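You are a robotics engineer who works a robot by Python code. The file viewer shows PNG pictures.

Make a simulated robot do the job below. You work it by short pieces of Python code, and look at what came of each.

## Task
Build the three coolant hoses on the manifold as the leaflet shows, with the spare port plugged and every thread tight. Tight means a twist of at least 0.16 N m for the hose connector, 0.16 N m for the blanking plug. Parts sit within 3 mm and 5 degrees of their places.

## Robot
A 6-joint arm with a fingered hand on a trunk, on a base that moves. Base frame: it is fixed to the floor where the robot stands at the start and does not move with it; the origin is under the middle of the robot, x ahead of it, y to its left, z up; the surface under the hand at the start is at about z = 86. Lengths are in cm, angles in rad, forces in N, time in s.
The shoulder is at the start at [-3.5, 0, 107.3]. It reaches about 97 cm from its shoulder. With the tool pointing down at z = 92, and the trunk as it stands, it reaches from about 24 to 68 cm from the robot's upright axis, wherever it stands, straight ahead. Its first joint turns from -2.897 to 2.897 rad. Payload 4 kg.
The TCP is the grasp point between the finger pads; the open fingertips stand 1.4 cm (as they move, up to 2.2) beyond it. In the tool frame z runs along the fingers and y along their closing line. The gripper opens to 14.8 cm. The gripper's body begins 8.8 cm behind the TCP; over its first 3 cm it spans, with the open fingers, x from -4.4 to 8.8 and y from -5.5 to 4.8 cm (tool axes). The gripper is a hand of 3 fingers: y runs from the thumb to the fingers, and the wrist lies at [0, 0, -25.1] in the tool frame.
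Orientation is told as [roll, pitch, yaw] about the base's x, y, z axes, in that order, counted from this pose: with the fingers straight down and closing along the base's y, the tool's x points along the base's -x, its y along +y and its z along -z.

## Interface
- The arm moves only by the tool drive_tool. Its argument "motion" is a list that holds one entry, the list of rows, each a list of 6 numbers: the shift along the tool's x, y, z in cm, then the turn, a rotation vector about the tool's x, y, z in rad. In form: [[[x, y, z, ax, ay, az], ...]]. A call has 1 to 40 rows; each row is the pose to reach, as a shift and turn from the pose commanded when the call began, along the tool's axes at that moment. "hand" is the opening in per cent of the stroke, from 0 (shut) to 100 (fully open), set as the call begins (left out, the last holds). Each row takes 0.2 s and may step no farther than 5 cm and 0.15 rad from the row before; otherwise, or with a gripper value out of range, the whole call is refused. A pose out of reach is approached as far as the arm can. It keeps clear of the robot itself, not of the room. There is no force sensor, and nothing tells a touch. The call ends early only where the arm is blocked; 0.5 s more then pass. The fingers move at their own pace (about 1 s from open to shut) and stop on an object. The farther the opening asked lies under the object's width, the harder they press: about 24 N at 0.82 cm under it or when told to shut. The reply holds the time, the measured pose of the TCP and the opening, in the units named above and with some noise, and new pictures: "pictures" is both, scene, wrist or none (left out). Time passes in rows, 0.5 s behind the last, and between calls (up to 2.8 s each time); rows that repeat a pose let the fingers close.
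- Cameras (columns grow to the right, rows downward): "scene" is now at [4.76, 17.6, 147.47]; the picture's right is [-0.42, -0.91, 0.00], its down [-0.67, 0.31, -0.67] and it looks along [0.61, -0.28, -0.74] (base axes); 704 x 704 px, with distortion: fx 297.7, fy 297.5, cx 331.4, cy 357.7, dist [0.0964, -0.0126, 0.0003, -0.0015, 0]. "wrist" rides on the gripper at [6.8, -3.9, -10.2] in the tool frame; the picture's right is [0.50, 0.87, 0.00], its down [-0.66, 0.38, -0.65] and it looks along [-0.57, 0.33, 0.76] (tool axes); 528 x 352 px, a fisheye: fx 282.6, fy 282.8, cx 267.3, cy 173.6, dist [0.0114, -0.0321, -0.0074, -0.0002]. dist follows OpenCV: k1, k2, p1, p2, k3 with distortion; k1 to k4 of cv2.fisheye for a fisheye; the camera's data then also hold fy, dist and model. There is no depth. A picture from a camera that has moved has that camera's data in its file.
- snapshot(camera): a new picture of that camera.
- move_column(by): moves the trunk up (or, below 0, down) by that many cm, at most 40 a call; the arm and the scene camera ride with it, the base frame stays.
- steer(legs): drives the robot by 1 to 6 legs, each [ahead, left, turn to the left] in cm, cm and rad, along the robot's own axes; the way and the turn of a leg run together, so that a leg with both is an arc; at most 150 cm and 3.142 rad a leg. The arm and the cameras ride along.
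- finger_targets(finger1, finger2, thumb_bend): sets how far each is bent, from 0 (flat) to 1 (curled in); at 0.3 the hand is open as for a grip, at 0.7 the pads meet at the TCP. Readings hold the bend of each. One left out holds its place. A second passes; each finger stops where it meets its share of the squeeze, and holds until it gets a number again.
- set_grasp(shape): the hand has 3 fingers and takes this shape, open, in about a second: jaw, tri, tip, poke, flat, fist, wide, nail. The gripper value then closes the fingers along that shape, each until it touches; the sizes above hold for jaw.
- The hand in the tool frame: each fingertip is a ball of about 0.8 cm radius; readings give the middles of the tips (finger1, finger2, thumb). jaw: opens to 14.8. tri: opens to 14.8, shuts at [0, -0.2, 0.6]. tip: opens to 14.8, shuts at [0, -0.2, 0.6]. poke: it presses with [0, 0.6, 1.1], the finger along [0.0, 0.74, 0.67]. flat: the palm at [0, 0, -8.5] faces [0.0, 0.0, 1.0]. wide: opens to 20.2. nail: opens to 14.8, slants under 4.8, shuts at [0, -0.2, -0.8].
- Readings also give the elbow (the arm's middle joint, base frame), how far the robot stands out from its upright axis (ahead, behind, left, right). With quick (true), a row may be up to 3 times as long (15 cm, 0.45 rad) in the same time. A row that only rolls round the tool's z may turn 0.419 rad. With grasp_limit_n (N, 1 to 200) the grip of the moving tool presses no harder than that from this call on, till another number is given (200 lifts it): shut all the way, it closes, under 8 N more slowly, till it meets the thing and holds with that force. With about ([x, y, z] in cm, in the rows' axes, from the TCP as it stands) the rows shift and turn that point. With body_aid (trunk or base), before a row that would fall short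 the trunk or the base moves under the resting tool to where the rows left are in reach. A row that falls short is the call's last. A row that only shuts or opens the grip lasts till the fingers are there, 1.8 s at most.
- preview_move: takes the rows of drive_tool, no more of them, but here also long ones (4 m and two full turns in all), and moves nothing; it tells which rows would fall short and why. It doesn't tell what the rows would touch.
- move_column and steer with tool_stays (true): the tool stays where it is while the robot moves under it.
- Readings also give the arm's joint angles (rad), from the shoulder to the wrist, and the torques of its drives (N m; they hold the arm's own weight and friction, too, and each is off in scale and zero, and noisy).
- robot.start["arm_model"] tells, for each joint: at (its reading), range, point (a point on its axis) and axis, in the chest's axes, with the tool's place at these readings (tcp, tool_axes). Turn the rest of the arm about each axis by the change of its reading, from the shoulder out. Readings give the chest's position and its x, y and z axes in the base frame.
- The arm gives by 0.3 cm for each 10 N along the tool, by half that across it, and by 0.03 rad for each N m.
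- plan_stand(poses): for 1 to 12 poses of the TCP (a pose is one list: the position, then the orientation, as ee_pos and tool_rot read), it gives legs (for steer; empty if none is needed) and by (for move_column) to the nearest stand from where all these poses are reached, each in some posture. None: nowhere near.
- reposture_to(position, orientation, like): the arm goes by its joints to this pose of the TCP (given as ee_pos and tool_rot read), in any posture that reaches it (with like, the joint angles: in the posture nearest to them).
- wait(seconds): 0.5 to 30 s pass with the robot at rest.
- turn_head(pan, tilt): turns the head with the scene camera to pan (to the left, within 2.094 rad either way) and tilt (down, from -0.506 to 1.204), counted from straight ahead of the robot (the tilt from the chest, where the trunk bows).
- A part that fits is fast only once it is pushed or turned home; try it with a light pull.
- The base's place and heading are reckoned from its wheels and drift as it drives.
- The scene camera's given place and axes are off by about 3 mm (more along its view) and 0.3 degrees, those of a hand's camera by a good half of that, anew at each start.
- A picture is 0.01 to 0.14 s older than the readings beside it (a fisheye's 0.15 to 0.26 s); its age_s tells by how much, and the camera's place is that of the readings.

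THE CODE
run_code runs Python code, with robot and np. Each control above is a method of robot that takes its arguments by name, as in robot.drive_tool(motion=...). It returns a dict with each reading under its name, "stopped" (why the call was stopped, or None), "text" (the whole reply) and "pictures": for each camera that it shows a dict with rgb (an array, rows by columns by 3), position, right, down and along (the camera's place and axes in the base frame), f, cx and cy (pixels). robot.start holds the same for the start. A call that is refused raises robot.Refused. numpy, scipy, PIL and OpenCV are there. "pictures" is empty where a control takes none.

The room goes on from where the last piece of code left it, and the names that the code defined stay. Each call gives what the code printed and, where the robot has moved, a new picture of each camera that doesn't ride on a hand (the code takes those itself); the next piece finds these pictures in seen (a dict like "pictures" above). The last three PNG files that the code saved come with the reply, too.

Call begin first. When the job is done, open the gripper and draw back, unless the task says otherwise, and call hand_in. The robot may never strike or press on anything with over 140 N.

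Request:
begin()

```text
The code runs in /workdir/runs/start0.
time_s: 0.0
ee_pos: [34.49, 0.52, 109.67]
tool_rot: [0.0, 0.002, 0.0]
opening: 14.82
shape: jaw
bend: [0.3, 0.3, 0.3]
fingertips: [[7.14, 4.04, 0.67], [-7.2, 4.09, 0.55], [0.04, -8.23, 0.63]]
joint angles: [-0.017, -0.145, 0.0, 1.946, -0.003, 1.171, -1.553]
joint torques: [0.32, -9.55, -0.05, -7.42, -0.04, 0.01, -0.01]
elbow: [1.1, -0.05, 144.84]
trunk travel left (down, up): [-22.5, 9.2]
robot x, y, heading: [-0.15, -0.18, 0.002]
stands out: [42.8, 30.2, 35.8, 26.0]
chest position: [-6.38, -0.02, 107.84]
chest axes: [[0.9857, 0.0, -0.1686], [0.0, 1.0, 0.0], [0.1686, 0.0, 0.9857]]
head pan, tilt: [-0.436, 0.834]
at 0 s; pictures: scene
```

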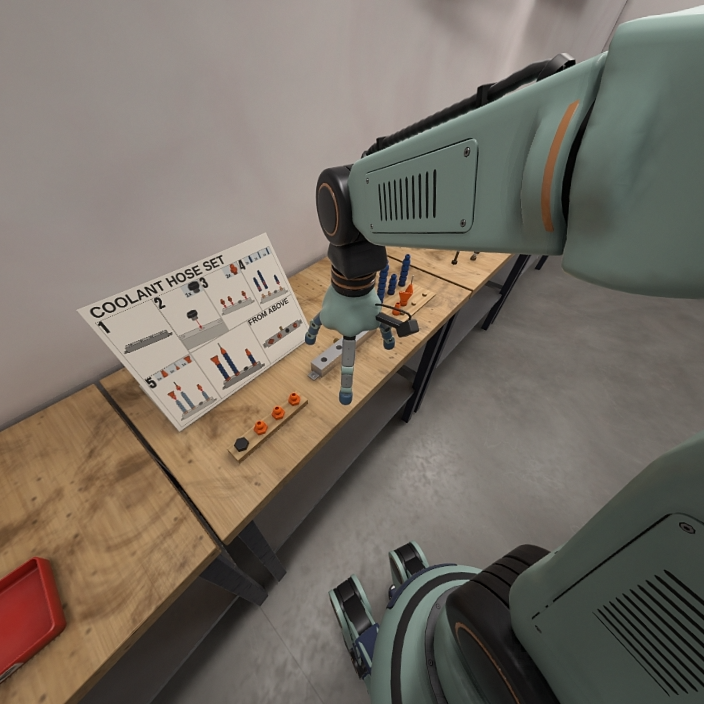

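```python
from PIL import Image
import cv2, json
print({k:v for k,v in robot.start.items() if k not in('pictures',)})
r=robot.snapshot(camera='wrist')
print(r['text'])
p=r['pictures']['wrist']
print({k:v for k,v in p.items() if k!='rgb'})
Image.fromarray(p['rgb']).resize((1056,704),Image.LANCZOS).save('w.png')
s=robot.start['pictures']['scene']
print({k:v for k,v in s.items() if k!='rgb'})
Image.fromarray(s['rgb'][220:480,60:460]).resize((1600,1040),Image.LANCZOS).save('s.png')
```

```text
{'stopped': None, 'text': 'time_s: 0.0\nee_pos: [34.49, 0.52, 109.67]\ntool_rot: [0.0, 0.002, 0.0]\nopening: 14.82\nshape: jaw\nbend: [0.3, 0.3, 0.3]\nfingertips: [[7.14, 4.04, 0.67], [-7.2, 4.09, 0.55], [0.04, -8.23, 0.63]]\njoint angles: [-0.017, -0.145, 0.0, 1.946, -0.003, 1.171, -1.553]\njoint torques: [0.32, -9.55, -0.05, -7.42, -0.04, 0.01, -0.01]\nelbow: [1.1, -0.05, 144.84]\ntrunk travel left (down, up): [-22.5, 9.2]\nrobot x, y, heading: [-0.15, -0.18, 0.002]\nstands out: [42.8, 30.2, 35.8, 26.0]\nchest position: [-6.38, -0.02, 107.84]\nchest axes: [[0.9857, 0.0, -0.1686], [0.0, 1.0, 0.0], [0.1686, 0.0, 0.9857]]\nhead pan, tilt: [-0.436, 0.834]', 'time_s': 0.0, 'ee_pos': [34.49, 0.52, 109.67], 'tool_rot': [0.0, 0.002, 0.0], 'opening': 14.82, 'shape': 'jaw', 'bend': [0.3, 0.3, 0.3], 'fingertips': [[7.14, 4.04, 0.67], [-7.2, 4.09, 0.55], [0.04, -8.23, 0.63]], 'joint angles': [-0.017, -0.145, 0.0, 1.946, -0.003, 1.171, -1.553], 'joint torques': [0.32, -9.55, -0.05, -7.42, -0.04, 0.01, -0.01], 'elbow': [1.1, -0.05, 144.84], 'trunk travel left (down, up)': [-22.5, 9.2], 'robot x, y, heading': [-0.15, -0.18, 0.002], 'stands out': [42.8, 30.2, 35.8, 26.0], 'chest position': [-6.38, -0.02, 107.84], 'chest axes': [[0.9857, 0.0, -0.1686], [0.0, 1.0, 0.0], [0.1686, 0.0, 0.9857]], 'head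 pan, tilt': [-0.436, 0.834], 'arm_model': {'at': [-0.01693, -0.14486, 0.0, 1.94552, -0.00314, 1.17164, -1.55282], 'range': [[-2.86234, 2.86234], [-1.46608, 2.05949], [0.0, 0.0], [0.03491, 2.56563], [-2.86234, 2.86234], [-2.00713, 2.00713], [-3.00197, 3.00197]], 'point': [[3.0, 0.0, -16.75], [3.0, 0.0, 0.0], [1.38, -0.03, 11.11], [1.36, -0.03, 37.6], [12.99, 0.17, 38.78], [35.87, 0.56, 33.43], [37.05, 0.56, 26.53]], 'axis': [[0.0, 0.0, -1.0], [-0.017, 0.9999, 0.0], [0.0, 0.0, 0.0], [-0.017, 0.9999, 0.0], [0.9736, 0.0166, -0.2277], [-0.0177, 0.9998, -0.0031], [0.1686, -0.0001, -0.9857]], 'slides': [False, False, False, False, False, False, False], 'tcp': [40.09, 0.56, 8.72], 'tool_axes': [[-0.9857, -0.0001, -0.1686], [-0.0001, 1.0, -0.0001], [0.1686, -0.0001, -0.9857]]}}
taken
{'position': array([ 27.88,  -3.34, 119.95]), 'right': array([-5.000e-01,  8.661e-01, -4.000e-04]), 'down': array([0.6562, 0.379 , 0.6525]), 'along': array([ 0.5652,  0.326 , -0.7579]), 'f': 282.6, 'cx': 267.3, 'cy': 173.6, 'fy': 282.8, 'dist': array([ 0.0114, -0.0321, -0.0074, -0.0002]), 'model': 'fisheye', 'age_s': 0.256}
{'position': array([  4.76,  17.6 , 147.47]), 'right': array([-0.4232, -0.906 ,  0.    ]), 'down': array([-0.6714,  0.3136, -0.6715]), 'along': array([ 0.6084, -0.2842, -0.741 ]), 'f': 297.7, 'cx': 331.4, 'cy': 357.7, 'fy': 297.5, 'dist': array([ 0.0964, -0.0126,  0.0003, -0.0015,  0.    ]), 'model': 'radial', 'age_s': 0.042}
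at 0 s; pictures: w.png, s.png
```

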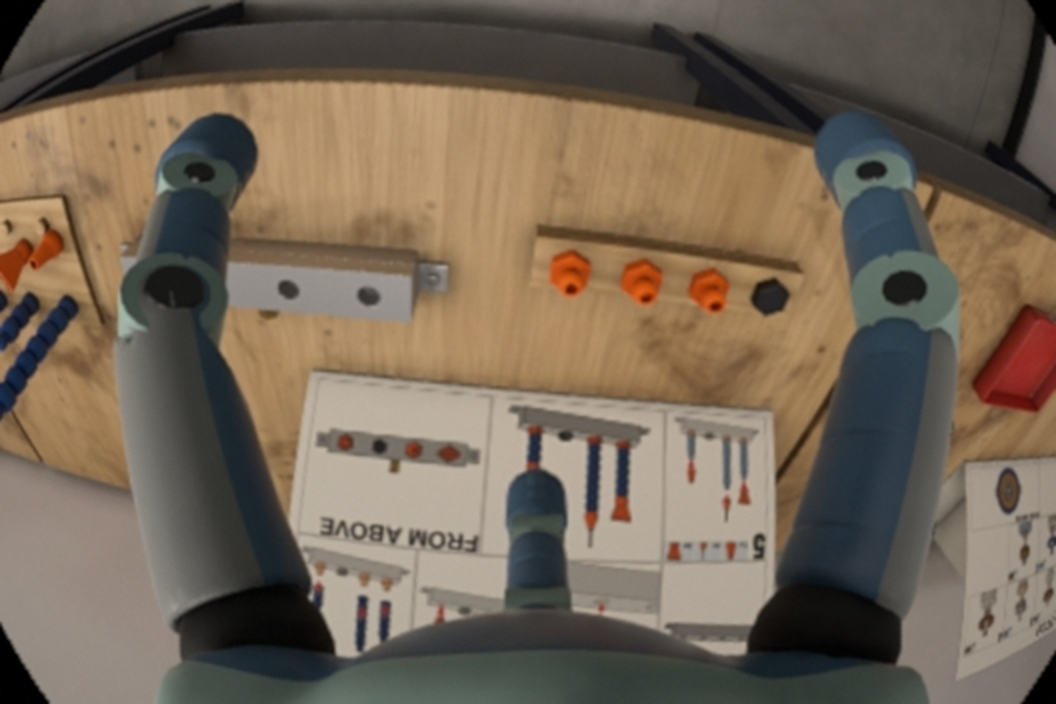

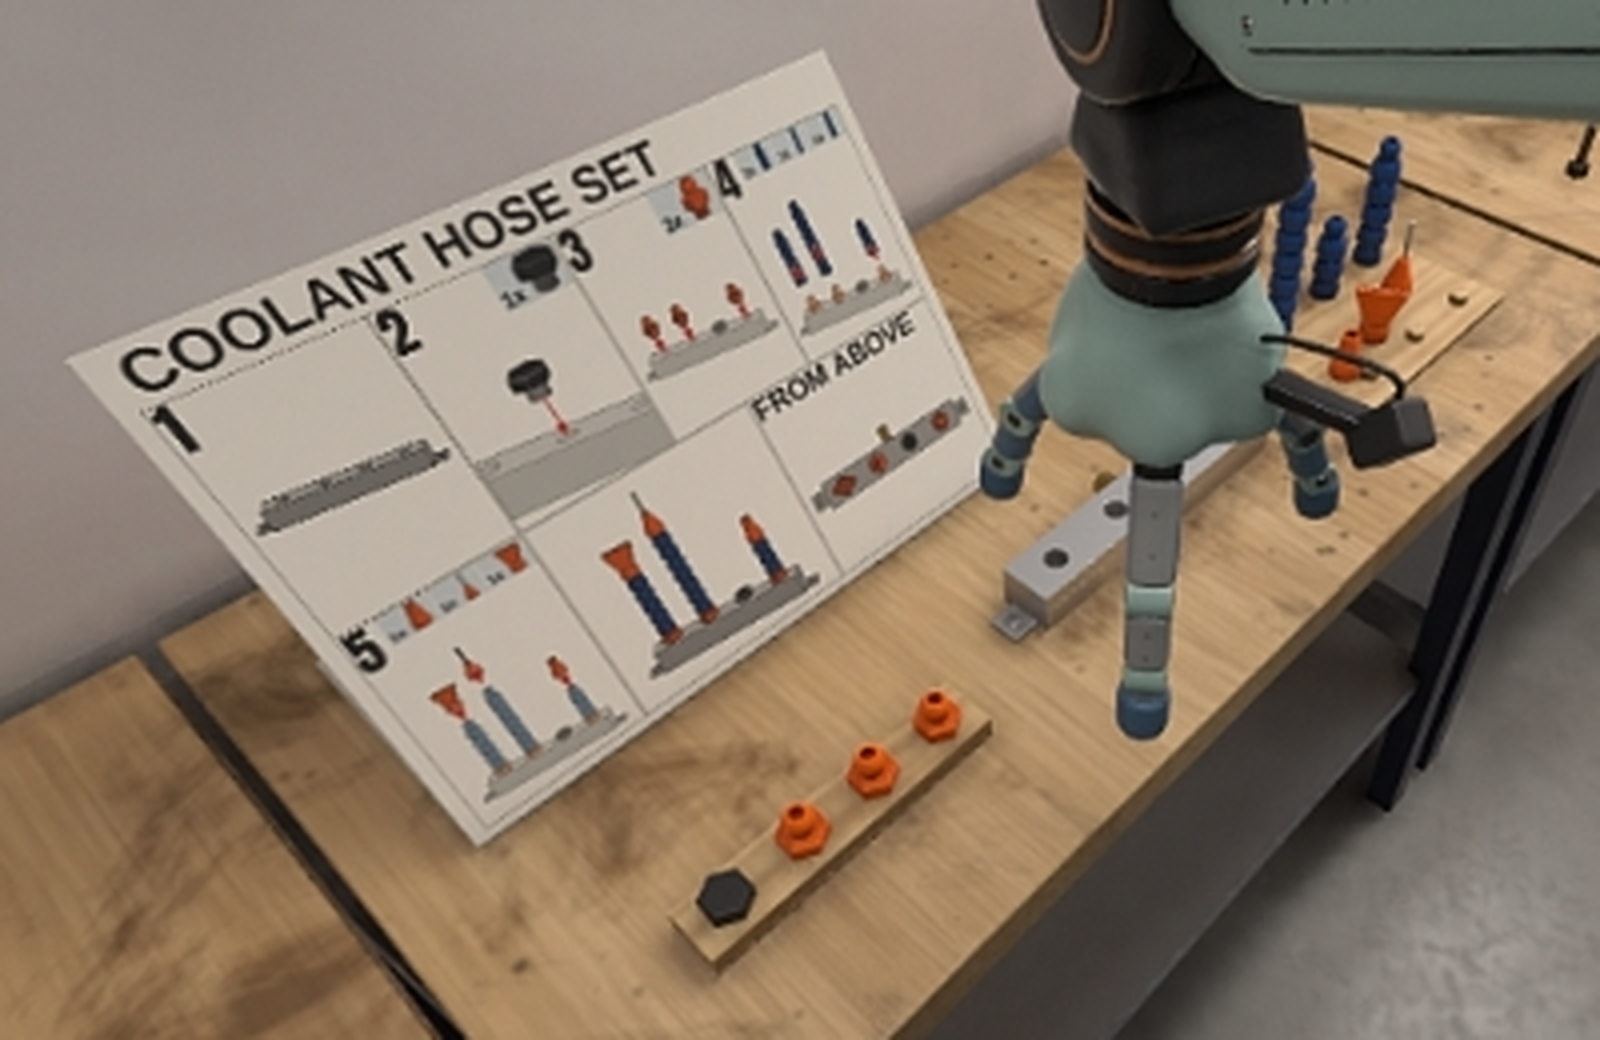

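```python
from scipy.spatial.transform import Rotation as Rot
np.set_printoptions(precision=3,suppress=True,linewidth=160)
R0=np.diag([-1.,1,-1])
def rpy2R(a): return Rot.from_euler('xyz',a).as_matrix()@R0
def R2rpy(R): return Rot.from_matrix(R@R0.T).as_euler('xyz')
def camR(p): return np.array([p['right'],p['down'],p['along']])
def Kmat(p): return np.array([[p['f'],0,p['cx']],[0,p.get('fy',p['f']),p['cy']],[0,0,1.]])
def ray(p,uv):
    uv=np.array(uv,float).reshape(-1,1,2)
    if p.get('model')=='fisheye':
        x=(uv[:,0,0]-p['cx'])/p['f']; y=(uv[:,0,1]-p['cy'])/p['fy']
        td=np.hypot(x,y); k=p['dist']; t=td.copy()
        for i in range(30):
            f=t*(1+k[0]*t**2+k[1]*t**4+k[2]*t**6+k[3]*t**8)-td
            df=1+3*k[0]*t**2+5*k[1]*t**4+7*k[2]*t**6+9*k[3]*t**8
            t=t-f/df
        s=np.sin(t)/np.maximum(td,1e-9)
        d=np.stack([x*s,y*s,np.cos(t)],1)
    else:
        n=cv2.undistortPointsIter(uv,Kmat(p),np.array(p['dist']),None,None,(3,100,1e-9)).reshape(-1,2)
        d=np.c_[n,np.ones(len(n))]; d/=np.linalg.norm(d,axis=1)[:,None]
    return d@camR(p)
def proj(p,X):
    X=np.array(X,float).reshape(-1,3); c=(X-p['position'])@camR(p).T
    if p.get('model')=='fisheye':
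        r=np.hypot(c[:,0],c[:,1]); t=np.arctan2(r,c[:,2]); k=p['dist']
        td=t*(1+k[0]*t**2+k[1]*t**4+k[2]*t**6+k[3]*t**8)
        s=td/np.maximum(r,1e-9)
        return np.stack([p['cx']+p['f']*c[:,0]*s,p['cy']+p['fy']*c[:,1]*s],1)
    uv,_=cv2.projectPoints(c,np.zeros(3),np.zeros(3),Kmat(p),np.array(p['dist']))
    return uv.reshape(-1,2)
def onz(p,uv,z):
    d=ray(p,uv); o=np.array(p['position'])
    return o+d*((z-o[2])/d[:,2])[:,None]
def tri(obs):
    A=np.zeros((3,3));b=np.zeros(3)
    for p,uv in obs:
        d=ray(p,uv)[0]; M=np.eye(3)-np.outer(d,d); A+=M;b+=M@np.array(p['position'])
    X=np.linalg.solve(A,b)
    return X,[np.round(proj(p,X)[0]-np.array(uv),1) for p,uv in obs]
w0=p; s0=s
def S(u,v): return (60+(u+.5)/4-.5,220+(v+.5)/4-.5)
def W(u,v): return ((u+.5)/2-.5,(v+.5)/2-.5)
for n,a,b in [('plug',(726,893),(770,297)),('c1',(797,810),(715,304)),('c2',(869,751),(647,297)),('c3',(934,699),(572,288)),('p1',(1056,558),(369,296)),('p2',(1116,510),(288,289)),('screw',(1013,622),(431,277)),('leafBL',(478,847),(773,411)),]:
    print(n,tri([(s0,S(*a)),(w0,W(*b))]))
print(onz(s0,[S(1326,295),S(1370,262),S(1283,322),S(1375,338),S(1346,375),S(1500,293)],87))
print(onz(s0,[(222,545),(470,292),(101,381),(330,255)],86))
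```

```text
plug (array([38.75 , 22.184, 89.029]), [array([0.7, 1. ]), array([-0.4,  1.7])])
c1 (array([40.612, 17.621, 90.963]), [array([0.7, 1.1]), array([-0.5,  2. ])])
c2 (array([42.35 , 13.124, 91.244]), [array([0.5, 0.9]), array([-0.5,  1.7])])
c3 (array([44.27 ,  8.706, 91.05 ]), [array([0.4, 0.7]), array([-0.4,  1.5])])
p1 (array([52.031, -2.333, 90.062]), [array([0.2, 0.7]), array([-0.6,  1.4])])
p2 (array([54.467, -7.809, 89.862]), [array([0.1, 0.7]), array([-0.7,  1.2])])
screw (array([50.932,  1.279, 86.629]), [array([0.3, 0.7]), array([-0.5,  1.3])])
leafBL (array([48.472, 33.68 , 87.001]), [array([0.5, 1.1]), array([-0.5,  1.3])])
[[ 72.455 -36.303  87.   ]
 [ 74.862 -42.29   87.   ]
 [ 70.826 -31.121  87.   ]
 [ 65.798 -36.712  87.   ]
 [ 62.857 -32.037  87.   ]
 [ 66.364 -49.441  87.   ]]
[[ 23.683  29.543  86.   ]
 [ 62.59  -61.311  86.   ]
 [ 72.355  49.112  86.   ]
 [105.627 -28.923  86.   ]]
at 0 s; pictures: none, as the robot has not moved
```

```python
r=robot.turn_head(pan=0.3,tilt=1.2)
a=r['pictures']['scene']; Image.fromarray(a['rgb']).save('a.png'); print({k:v for k,v in a.items() if k!='rgb'})
print(onz(s0,[(335,590),(352,577),(395,548),(415,542)],10))
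r=robot.turn_head(pan=0.4,tilt=0.65)
b=r['pictures']['scene']; print({k:v for k,v in b.items() if k!='rgb'})
sb=b
Image.fromarray(b['rgb'][250:500,220:520]).resize((1500,1250),Image.LANCZOS).save('b.png')
```

```text
{'position': array([  2.88,  22.66, 144.98]), 'right': array([ 0.295, -0.956,  0.   ]), 'down': array([-0.891, -0.275, -0.362]), 'along': array([ 0.346,  0.107, -0.932]), 'f': 297.7, 'cx': 331.4, 'cy': 357.7, 'fy': 297.5, 'dist': array([ 0.096, -0.013,  0.   , -0.002,  0.   ]), 'model': 'radial', 'age_s': 0.035}
[[ 16.281  10.71   10.   ]
 [ 16.845   3.593  10.   ]
 [ 17.555 -15.499  10.   ]
 [ 15.999 -23.675  10.   ]]
{'position': array([  5.57,  24.41, 149.07]), 'right': array([ 0.389, -0.921,  0.   ]), 'down': array([-0.558, -0.235, -0.796]), 'along': array([ 0.733,  0.309, -0.606]), 'f': 297.7, 'cx': 331.4, 'cy': 357.7, 'fy': 297.5, 'dist': array([ 0.096, -0.013,  0.   , -0.002,  0.   ]), 'model': 'radial', 'age_s': 0.042}
at 3 s; pictures: scene, a.png, b.png
```

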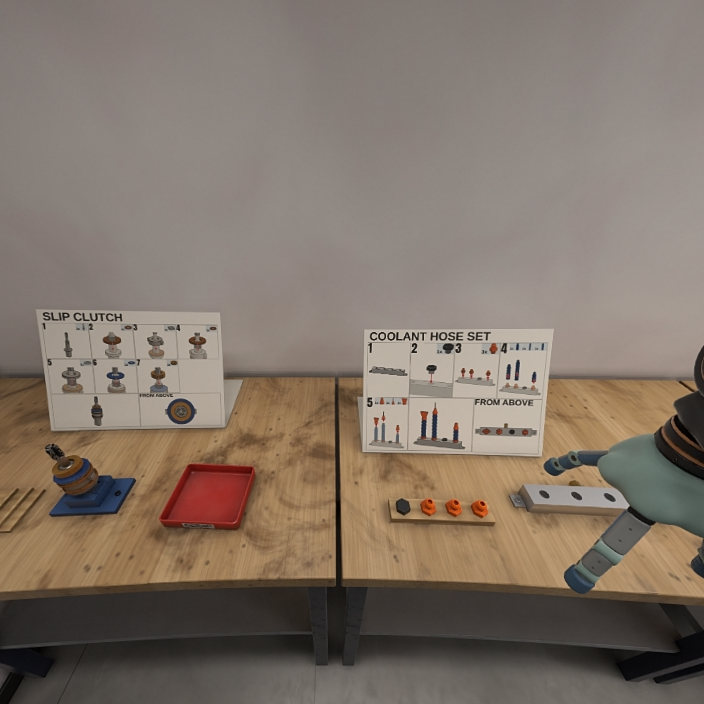

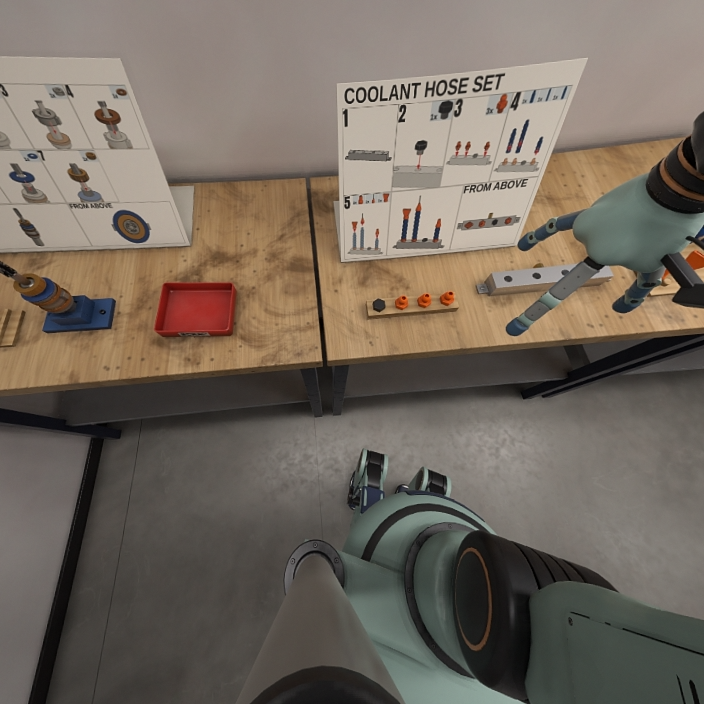

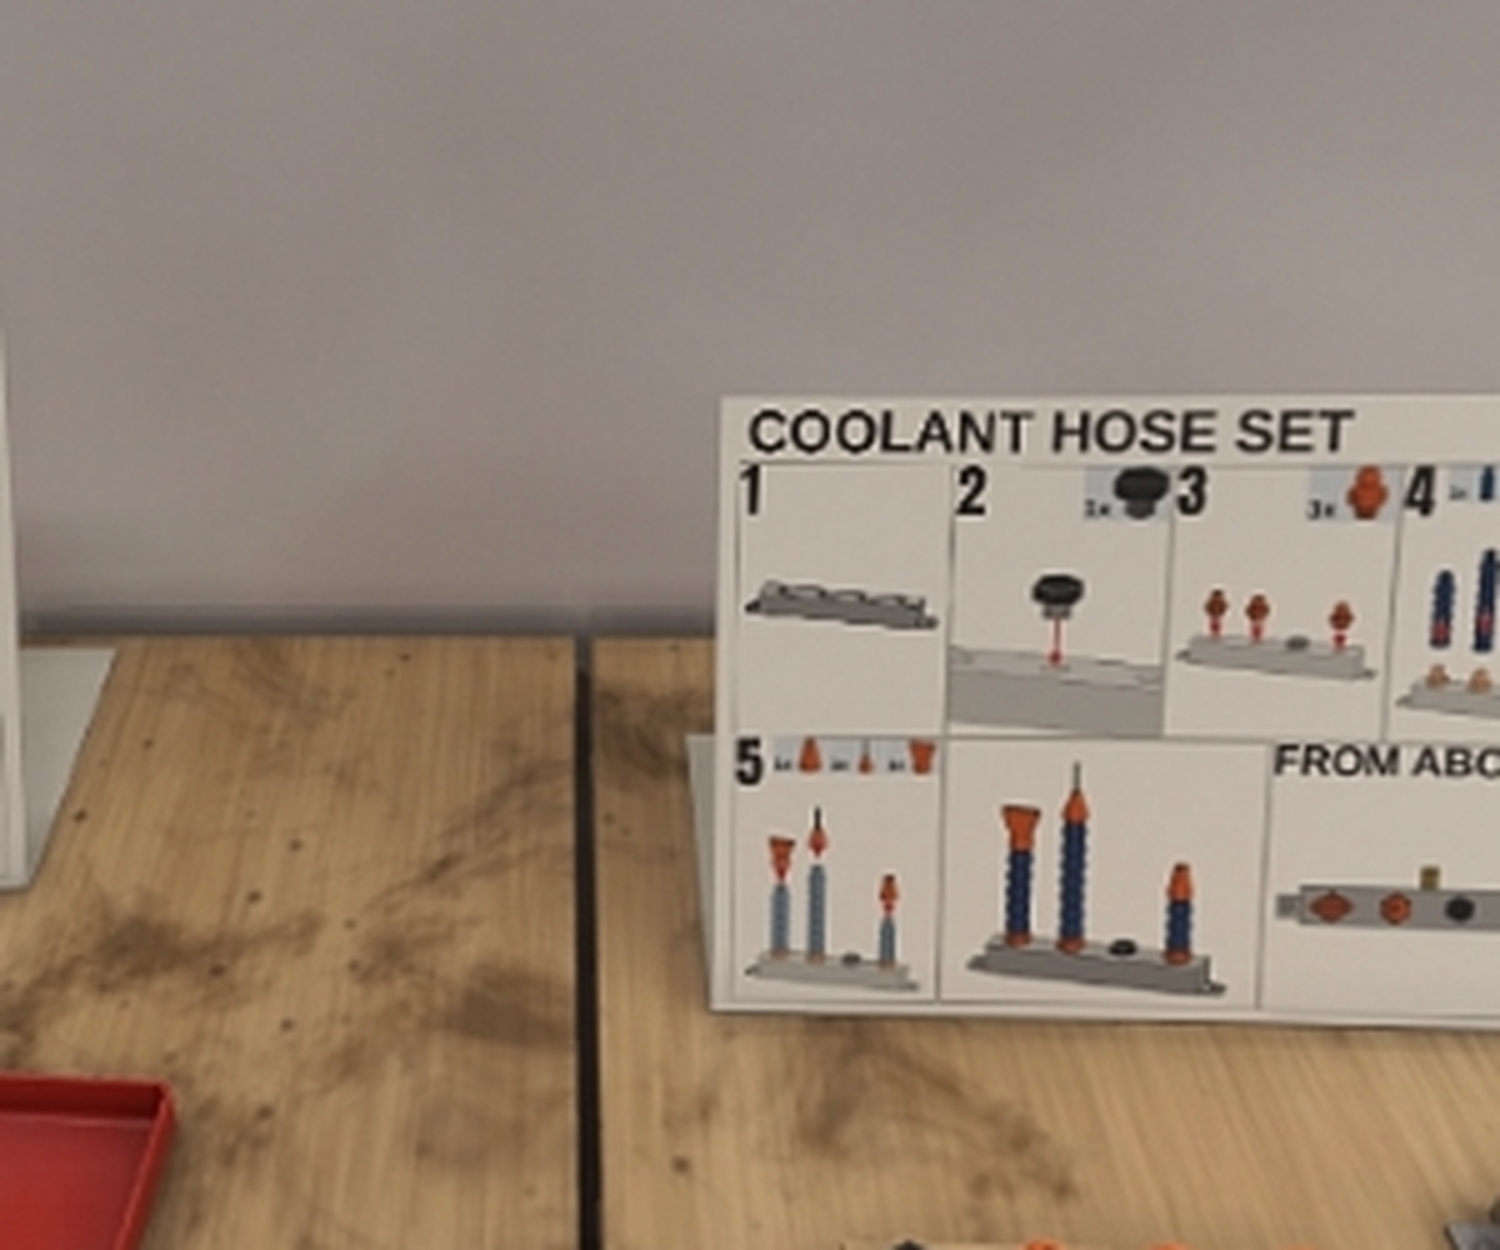

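```python
r=robot.steer(legs=[[0,0,0.405],[0,-31,0]])
print(r['text'])
r=robot.turn_head(pan=0.1,tilt=0.85)
s1=r['pictures']['scene']
w1=robot.snapshot(camera='wrist')['pictures']['wrist']
Image.fromarray(w1['rgb'][::-1,::-1]).resize((1056,704),Image.LANCZOS).save('w.png')
```

```text
time_s: 7.3
ee_pos: [44.1, -14.33, 109.45]
tool_rot: [0.001, 0.001, 0.417]
opening: 14.82
shape: jaw
bend: [0.3, 0.3, 0.3]
fingertips: [[7.14, 4.04, 0.67], [-7.2, 4.09, 0.55], [0.04, -8.23, 0.63]]
joint angles: [-0.017, -0.145, 0.0, 1.946, -0.003, 1.171, -1.553]
joint torques: [0.0, -9.72, -0.01, -7.63, -0.02, 0.03, -0.04]
elbow: [13.67, -28.3, 144.71]
trunk travel left (down, up): [-22.5, 9.2]
robot x, y, heading: [12.52, -29.05, 0.411]
stands out: [42.8, 30.2, 36.5, 26.0]
chest position: [6.88, -31.5, 107.77]
chest axes: [[0.9014, 0.3988, -0.1686], [-0.4045, 0.9145, 0.0008], [0.1545, 0.0675, 0.9857]]
head pan, tilt: [0.4, 0.651]
at 8 s; pictures: scene, w.png
```

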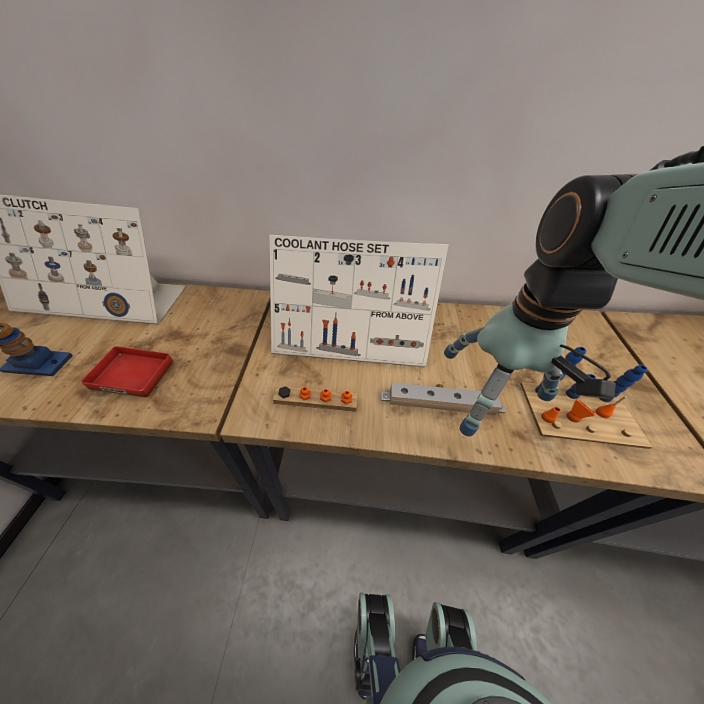

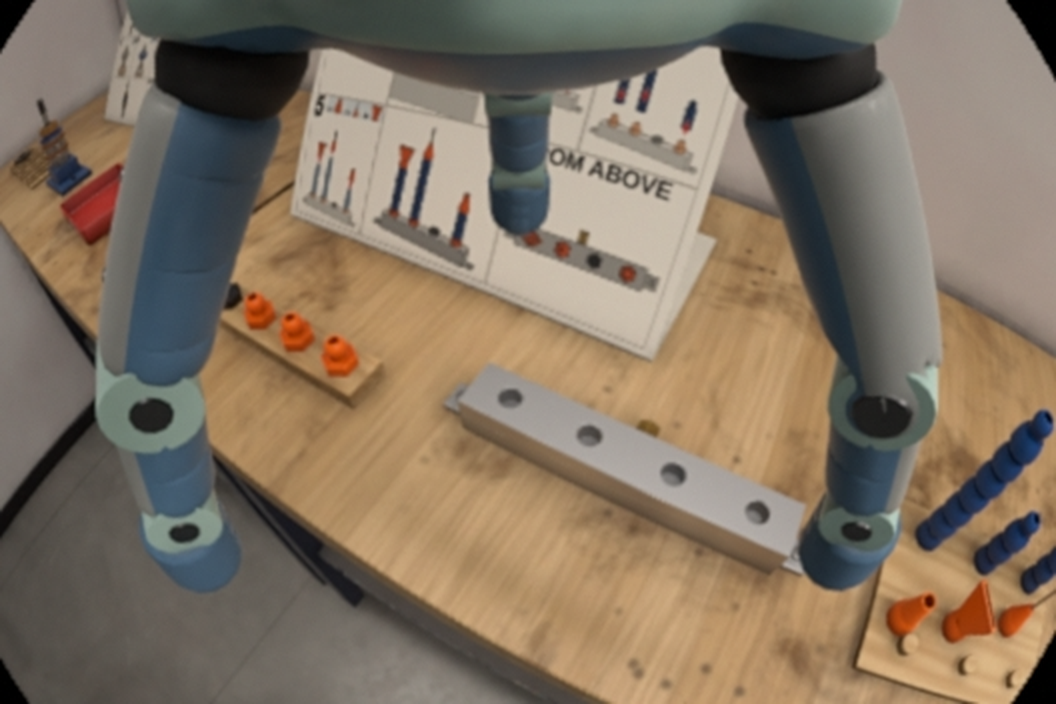

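```python
L=[robot.wait(seconds=0.5) for i in range(8)]
for r in L: print(r['ee_pos'],r['tool_rot'],r['joint angles'],r['joint torques'],r['robot x, y, heading'],r['chest position'])
print(r.keys())
print(w1['position'],w1['along'])
```

```text
[43.99, -14.28, 109.58] [0.0, 0.001, 0.417] [-0.017, -0.145, 0.0, 1.946, -0.003, 1.171, -1.553] [-0.01, -9.58, 0.17, -7.33, -0.05, 0.0, 0.0] [12.5, -29.02, 0.411] [6.73, -31.4, 107.87]
[43.99, -14.28, 109.58] [0.0, 0.001, 0.417] [-0.017, -0.145, 0.0, 1.946, -0.003, 1.171, -1.553] [0.2, -9.8, 0.21, -7.53, -0.04, 0.0, -0.01] [12.5, -29.02, 0.411] [6.73, -31.4, 107.87]
[43.99, -14.28, 109.58] [0.0, 0.001, 0.417] [-0.017, -0.145, 0.0, 1.946, -0.003, 1.171, -1.553] [0.02, -9.69, 0.23, -7.44, -0.1, 0.0, 0.0] [12.5, -29.02, 0.411] [6.73, -31.4, 107.87]
[43.99, -14.28, 109.58] [0.0, 0.001, 0.417] [-0.017, -0.145, 0.0, 1.946, -0.003, 1.171, -1.553] [0.3, -10.04, 0.03, -7.66, -0.05, 0.01, -0.02] [12.5, -29.02, 0.411] [6.73, -31.4, 107.87]
[43.99, -14.28, 109.58] [0.0, 0.001, 0.417] [-0.017, -0.145, 0.0, 1.946, -0.003, 1.171, -1.553] [0.06, -9.78, 0.11, -7.62, -0.08, -0.01, 0.02] [12.5, -29.02, 0.411] [6.73, -31.4, 107.87]
[43.99, -14.28, 109.58] [0.0, 0.001, 0.417] [-0.017, -0.145, 0.0, 1.946, -0.003, 1.171, -1.553] [0.02, -9.74, 0.14, -7.38, -0.04, 0.0, 0.0] [12.5, -29.02, 0.411] [6.73, -31.4, 107.87]
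[43.99, -14.28, 109.58] [0.0, 0.001, 0.417] [-0.017, -0.145, 0.0, 1.946, -0.003, 1.171, -1.553] [0.07, -9.77, 0.03, -7.19, -0.06, 0.01, -0.01] [12.5, -29.02, 0.411] [6.73, -31.4, 107.87]
[43.99, -14.28, 109.58] [0.0, 0.001, 0.417] [-0.017, -0.145, 0.0, 1.946, -0.003, 1.171, -1.553] [0.13, -9.96, 0.3, -7.22, -0.06, 0.03, -0.02] [12.5, -29.02, 0.411] [6.73, -31.4, 107.87]
dict_keys(['stopped', 'text', 'time_s', 'ee_pos', 'tool_rot', 'opening', 'shape', 'bend', 'fingertips', 'joint angles', 'joint torques', 'elbow', 'trunk travel left (down, up)', 'robot x, y, heading', 'stands out', 'chest position', 'chest axes', 'head pan, tilt', 'pictures'])
[ 39.51 -20.6  119.88] [ 0.385  0.529 -0.756]
at 13 s; pictures: scene
```

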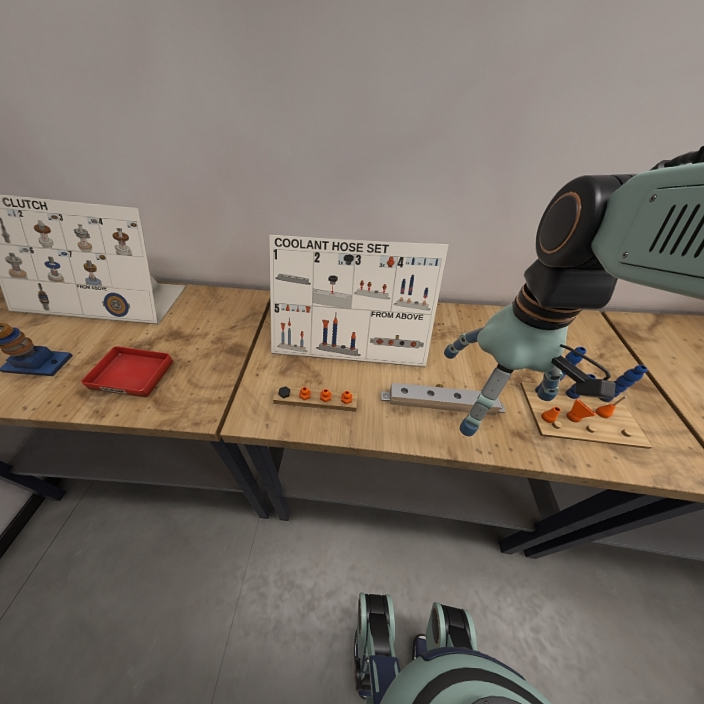

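```python
TH=0.411; ORG=np.array([12.5,-29.02,0]); RB=Rot.from_euler('z',TH).as_matrix()
def toB(X): return (np.array(X,float)-ORG)@RB
def fromB(X): return np.array(X,float)@RB.T+ORG
def picB(p):
    q=dict(p); q['position']=toB(p['position'])
    for k in('right','down','along'): q[k]=np.array(p[k])@RB
    return q
def Rz(a): return Rot.from_euler('z',a).as_matrix()
def Ry(a): return Rot.from_euler('y',a).as_matrix()
def Rx(a): return Rot.from_euler('x',a).as_matrix()
def down(yaw): return Rz(yaw)@R0
class St: pass
st=St(); LOG=[]
def upd(r):
    st.r=r; st.p=toB(r['ee_pos']); st.R=RB.T@rpy2R(r['tool_rot']); st.q=np.array(r['joint angles']); st.tau=np.array(r['joint torques'])
    LOG.append(dict(t=r['time_s'],p=st.p.copy(),R=st.R.copy(),q=st.q.copy(),tau=st.tau.copy(),chest=toB(r['chest position']),cax=np.array(r['chest axes'])@RB,cp=getattr(st,'cp',None),cR=getattr(st,'cR',None),op=r['opening'],tips=np.array(r['fingertips'])))
    if r['stopped']: print('STOPPED',r['stopped'])
    return r
def sync(): st.cp=st.p.copy(); st.cR=st.R.copy()
def show(tag=''):
    r=st.r
    print(tag,'t',r['time_s'],'p',st.p.round(2),'d',(st.p-st.cp).round(2),'rpy',R2rpy(st.R),'q7',st.q[6],'tau',st.tau[[0,1,3,4,5,6]],'op',r['opening'])
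def drive(poses,**kw):
    # poses: list of (p,R) in frame B
    out=None
    for i in range(0,len(poses),40):
        ch=poses[i:i+40]
        rows=[list(map(float,np.r_[st.cR.T@(np.array(p)-st.cp),Rot.from_matrix(st.cR.T@R).as_rotvec()])) for p,R in ch]
        out=robot.drive_tool(motion=[rows],**kw)
        kw.pop('hand',None)
        st.cp=np.array(ch[-1][0],float); st.cR=np.array(ch[-1][1])
        upd(out)
        if out['stopped']:
            print(out['text']); sync(); break
    return out
def path(p0,Ra,p1,Rb,v=3.0,w=0.14,nmin=1):
    rv=Rot.from_matrix(Ra.T@Rb).as_rotvec()
    n=max(nmin,int(np.ceil(np.linalg.norm(p1-p0)/v)),int(np.ceil(np.linalg.norm(rv)/w)))
    return [(p0+(p1-p0)*k/n,Ra@Rot.from_rotvec(rv*k/n).as_matrix()) for k in range(1,n+1)]
def go(p=None,R=None,v=3.0,w=0.14,hold=1,**kw):
    p=st.cp.copy() if p is None else np.array(p,float); R=st.cR.copy() if R is None else R
    P=path(st.cp,st.cR,p,R,v,w); P+= [P[-1]]*hold
    return drive(P,**kw)
def rel(d,**kw): return go(st.cp+np.array(d,float),**kw)
def wait(t=0.5): return upd(robot.wait(seconds=t))
def snap(c='wrist'):
    p=picB(robot.snapshot(camera=c)['pictures'][c]); p['tcp']=st.p.copy(); p['R']=st.R.copy(); p['cp']=st.cp.copy(); p['cR']=st.cR.copy(); p['q']=st.q.copy(); p['tips']=np.array(st.r['fingertips']); return p
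def save(p,name='w.png',k=2,box=None):
    im=p['rgb']
    if box is not None: im=im[box[1]:box[3],box[0]:box[2]]
    Image.fromarray(im).resize((im.shape[1]*k,im.shape[0]*k),Image.LANCZOS).save(name)
def sample(p,X):
    sh=X.shape[:2]; uv=proj(p,X.reshape(-1,3)).reshape(*sh,2).astype(np.float32)
    return cv2.remap(p['rgb'],uv[...,0],uv[...,1],cv2.INTER_CUBIC)
def plane(p,c,ex,ey,hw,hh,ppc):
    a=(np.arange(int(2*hw*ppc))+.5)/ppc-hw; b=(np.arange(int(2*hh*ppc))+.5)/ppc-hh
    X=np.array(c,float)+a[None,:,None]*np.array(ex,float)+b[:,None,None]*np.array(ey,float)
    return sample(p,X)
def top(p,c,hw,hh,ppc): return plane(p,c,[0,-1,0],[-1,0,0],hw,hh,ppc)
def look(p,c,hw,hh,ppc):
    d=np.array(c,float)-p['position']; d/=np.linalg.norm(d); ex=np.cross(d,[0,0,1]); ex/=np.linalg.norm(ex); ey=np.cross(d,ex)
    return plane(p,c,ex,ey,hw,hh,ppc)
def put(im,name): Image.fromarray(im).save(name)
def preview(poses):
    rows=[list(map(float,np.r_[st.cR.T@(np.array(p)-st.cp),Rot.from_matrix(st.cR.T@R).as_rotvec()])) for p,R in poses]
    return robot.preview_move(motion=[rows])['text']
upd(r); sync(); show()
s1=picB(s1); w1=picB(w1)
def Wf(u,v): return (527-((u+.5)/2-.5),351-((v+.5)/2-.5))
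for n,a,b in [('p1',(404.5,389.5),(511,398)),('p2',(431,392.5),(589,435)),('p3',(458,395),(673,474)),('leafBR',(425,366),(654,358)),('leafBL',(272,353),(291,213)),('c3',(346.5,393.5),(334,340)),('nozR',(557,408.5),(929,601))]:
    print(n,tri([(s1,a),(w1,Wf(*b))]))
sbB=picB(sb)
print(tri([(s1,(270,235)),(picB(s0),(77,308)),(sbB,(364,329))]),tri([(s1,(448,244)),(picB(s0),(266,232)),(sbB,(554,329))]))
```

```text
t 12.6 p [ 34.76   0.93 109.58] d [0. 0. 0.] rpy [0.    0.001 0.006] q7 -1.553 tau [ 0.13 -9.96 -7.22 -0.06  0.03 -0.02] op 14.82
p1 (array([47.87 ,  9.131, 89.019]), [array([0. , 1.1]), array([-0.6,  1.9])])
p2 (array([47.663,  3.134, 89.178]), [array([0.1, 0.9]), array([-0.5,  1.5])])
p3 (array([47.649, -2.864, 89.176]), [array([0.1, 0.9]), array([-0.5,  1.6])])
leafBR (array([59.345,  2.445, 85.219]), [array([-0.1,  0.1]), array([-0.1,  0.1])])
leafBL (array([58.405, 44.08 , 86.464]), [array([-0.2,  0.4]), array([-0.3,  0.4])])
c3 (array([44.786, 22.696, 90.052]), [array([-0.1,  0.2]), array([-0.2,  0.3])])
nozR (array([ 45.676, -22.033,  90.513]), [array([1. , 0.8]), array([0.4, 1.5])])
(array([ 72.051,  43.284, 113.272]), [array([ 0.8, -1.5]), array([-4.4,  1.8]), array([2. , 1.5])]) (array([ 70.93 ,   3.003, 113.53 ]), [array([ 0.9, -0.6]), array([-2.1,  0.5]), array([2.2, 0.9])])
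at 13 s; pictures: none, as the robot has not moved
```

```python
Rl=Ry(-0.4)@down(-0.524)
go([50,12,108],Rl); show()
l1=snap()
lc=np.array([65.2,23.2,99.6]); ley=np.array([-12.6,0,-27.5]); ley/=np.linalg.norm(ley)
put(plane(l1,lc+[0,-9,0],[0,-1,0],ley,13,16,40),'a.png')
go([49.5,30,107],Rl); show()
l2=snap()
put(plane(l2,lc+[0,7,0],[0,-1,0],ley,15,16,40),'b.png')
```

```text
t 14.5 p [ 50.07  12.12 108.03] d [0.07 0.12 0.03] rpy [ 0.209 -0.341 -0.562] q7 -0.625 tau [ -0.02 -14.45  -7.6   -0.05  -0.39  -0.06] op 14.82
 t 16.4 p [ 49.57  29.69 106.99] d [ 0.07 -0.31 -0.01] rpy [ 0.207 -0.341 -0.562] q7 -0.192 tau [ -1.09 -17.51  -8.    -0.2   -0.31  -0.1 ] op 14.82
at 16 s; pictures: scene, a.png, b.png
```

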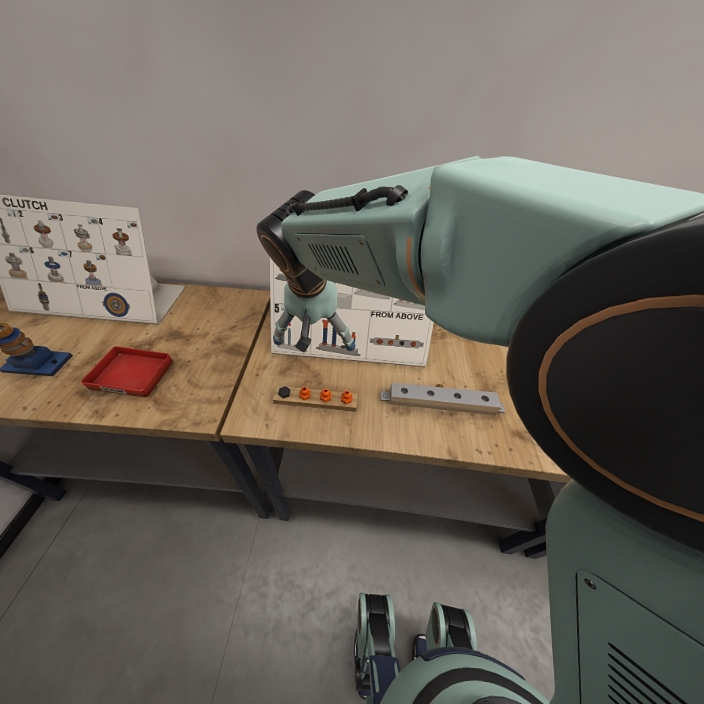

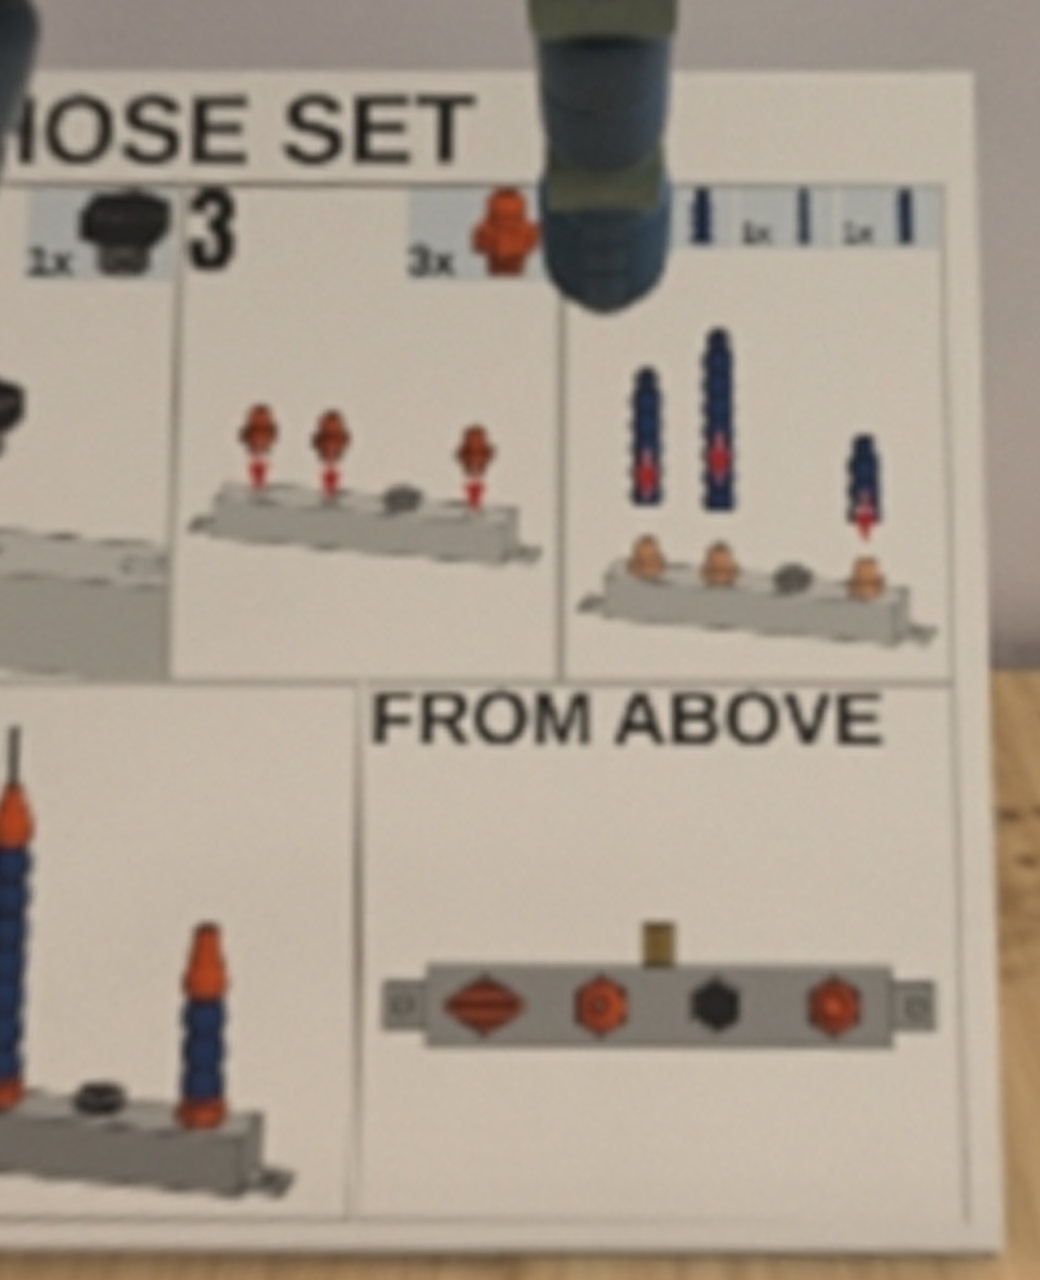

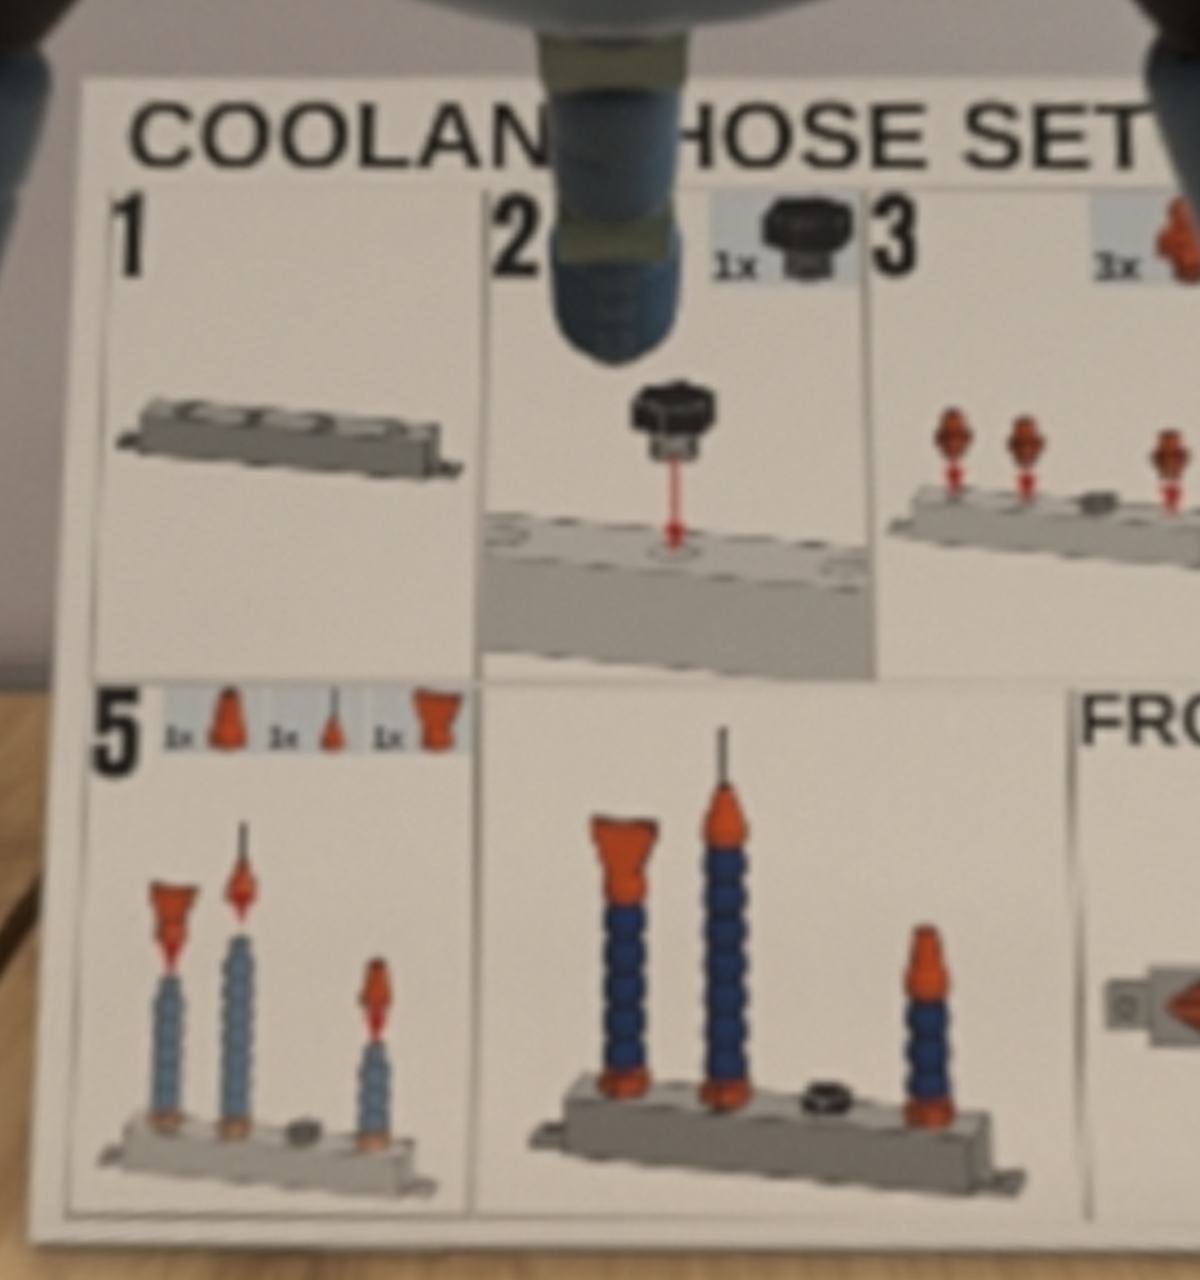

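```python
def goy(p=None,yaw=None,v=3.0,w=0.14,hold=2,**kw):
    p=st.cp.copy() if p is None else np.array(p,float); y0=st.yaw; yaw=y0 if yaw is None else yaw
    n=max(1,int(np.ceil(np.linalg.norm(p-st.cp)/v)),int(np.ceil(abs(yaw-y0)/w)))
    p0=st.cp.copy()
    P=[(p0+(p-p0)*k/n,down(y0+(yaw-y0)*k/n)) for k in range(1,n+1)]
    out=None
    m=max(1,int(3.0/max(abs(yaw-y0)/n,1e-6))); m=min(m,36)
    for i in range(0,n,m):
        ch=P[i:i+m]
        if i+m>=n: ch=ch+[ch[-1]]*hold
        out=drive(ch,**kw); kw.pop('hand',None)
        if out['stopped']:
            cur=R2rpy(st.cR)[2]; ref=y0+(yaw-y0)*min(n,i+m/2)/n
            st.yaw=ref+(cur-ref+np.pi)%(2*np.pi)-np.pi; return out
    st.yaw=yaw
    return out
go([46,5,104],down(-0.524)); st.yaw=-0.524
CAL=[]
for pp,yw in [([47.7,0,96],-0.524),([47.7,0,96],1.05),([47.7,0,96],-2.09),([47.7,0,96],-3.66),([47.7,3,93],-3.66),([47.7,3,93],-2.09),([47.7,3,93],-0.524),([47.7,-3,93],1.05),([47.7,-3,93],-0.524)]:
    goy(pp,yw,hold=3); show(); CAL.append(snap())
def sheet(ims,nc,name):
    h,w=ims[0].shape[:2]; nr=(len(ims)+nc-1)//nc; M=np.zeros((nr*h,nc*w,3),np.uint8)
    for i,im in enumerate(ims): M[i//nc*h:(i//nc+1)*h,i%nc*w:(i%nc+1)*w]=im
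    put(M,name)
sheet([c['rgb'] for c in CAL],3,'a.png')
sheet([top(c,[47.7,0,89.2],15,4,25) for c in CAL],2,'b.png')
```

```text
t 20.1 p [47.71  0.01 96.09] d [0.01 0.01 0.09] rpy [-0.    -0.004 -0.525] q7 -1.045 tau [ -0.24 -17.86  -6.4   -0.13  -0.03   0.01] op 14.82
 t 23.2 p [47.7  -0.02 95.95] d [ 0.   -0.02 -0.05] rpy [ 0.001 -0.002  1.047] q7 -2.625 tau [  0.05 -17.89  -6.98  -0.03  -0.06   0.03] op 14.82
 t 28.8 p [47.68 -0.05 95.94] d [-0.02 -0.05 -0.06] rpy [ 0.003 -0.003 -2.089] q7 0.517 tau [  0.04 -17.63  -6.74   0.01   0.    -0.07] op 14.82
 t 31.9 p [47.71 -0.07 95.91] d [ 0.01 -0.07 -0.09] rpy [-0.002  0.001  2.622] q7 2.084 tau [  0.29 -17.19  -6.79   0.04  -0.04  -0.03] op 14.82
 t 33.0 p [47.8   3.1  93.14] d [0.1  0.1  0.14] rpy [-0.002  0.001  2.624] q7 2.152 tau [  0.13 -18.38  -6.57   0.06  -0.08  -0.05] op 14.82
 t 36.1 p [47.66  3.   92.96] d [-0.04 -0.   -0.04] rpy [ 0.003  0.005 -2.088] q7 0.579 tau [ -0.27 -17.41  -6.68   0.     0.05   0.07] op 14.82
 t 39.2 p [47.63  3.07 92.96] d [-0.07  0.07 -0.04] rpy [ 0.002 -0.002 -0.521] q7 -0.984 tau [ -0.06 -17.97  -6.55  -0.03   0.02   0.05] op 14.82
 t 42.3 p [47.64 -2.98 93.01] d [-0.06  0.02  0.01] rpy [ 0.002 -0.004  1.05 ] q7 -2.7 tau [ -0.04 -18.15  -6.53  -0.05  -0.01   0.03] op 14.82
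 t 45.4 p [47.79 -2.95 92.98] d [ 0.09  0.05 -0.02] rpy [-0.002 -0.001 -0.529] q7 -1.117 tau [  0.5  -18.08  -6.5    0.    -0.01  -0.08] op 14.82
at 45 s; pictures: scene, a.png, b.png
```

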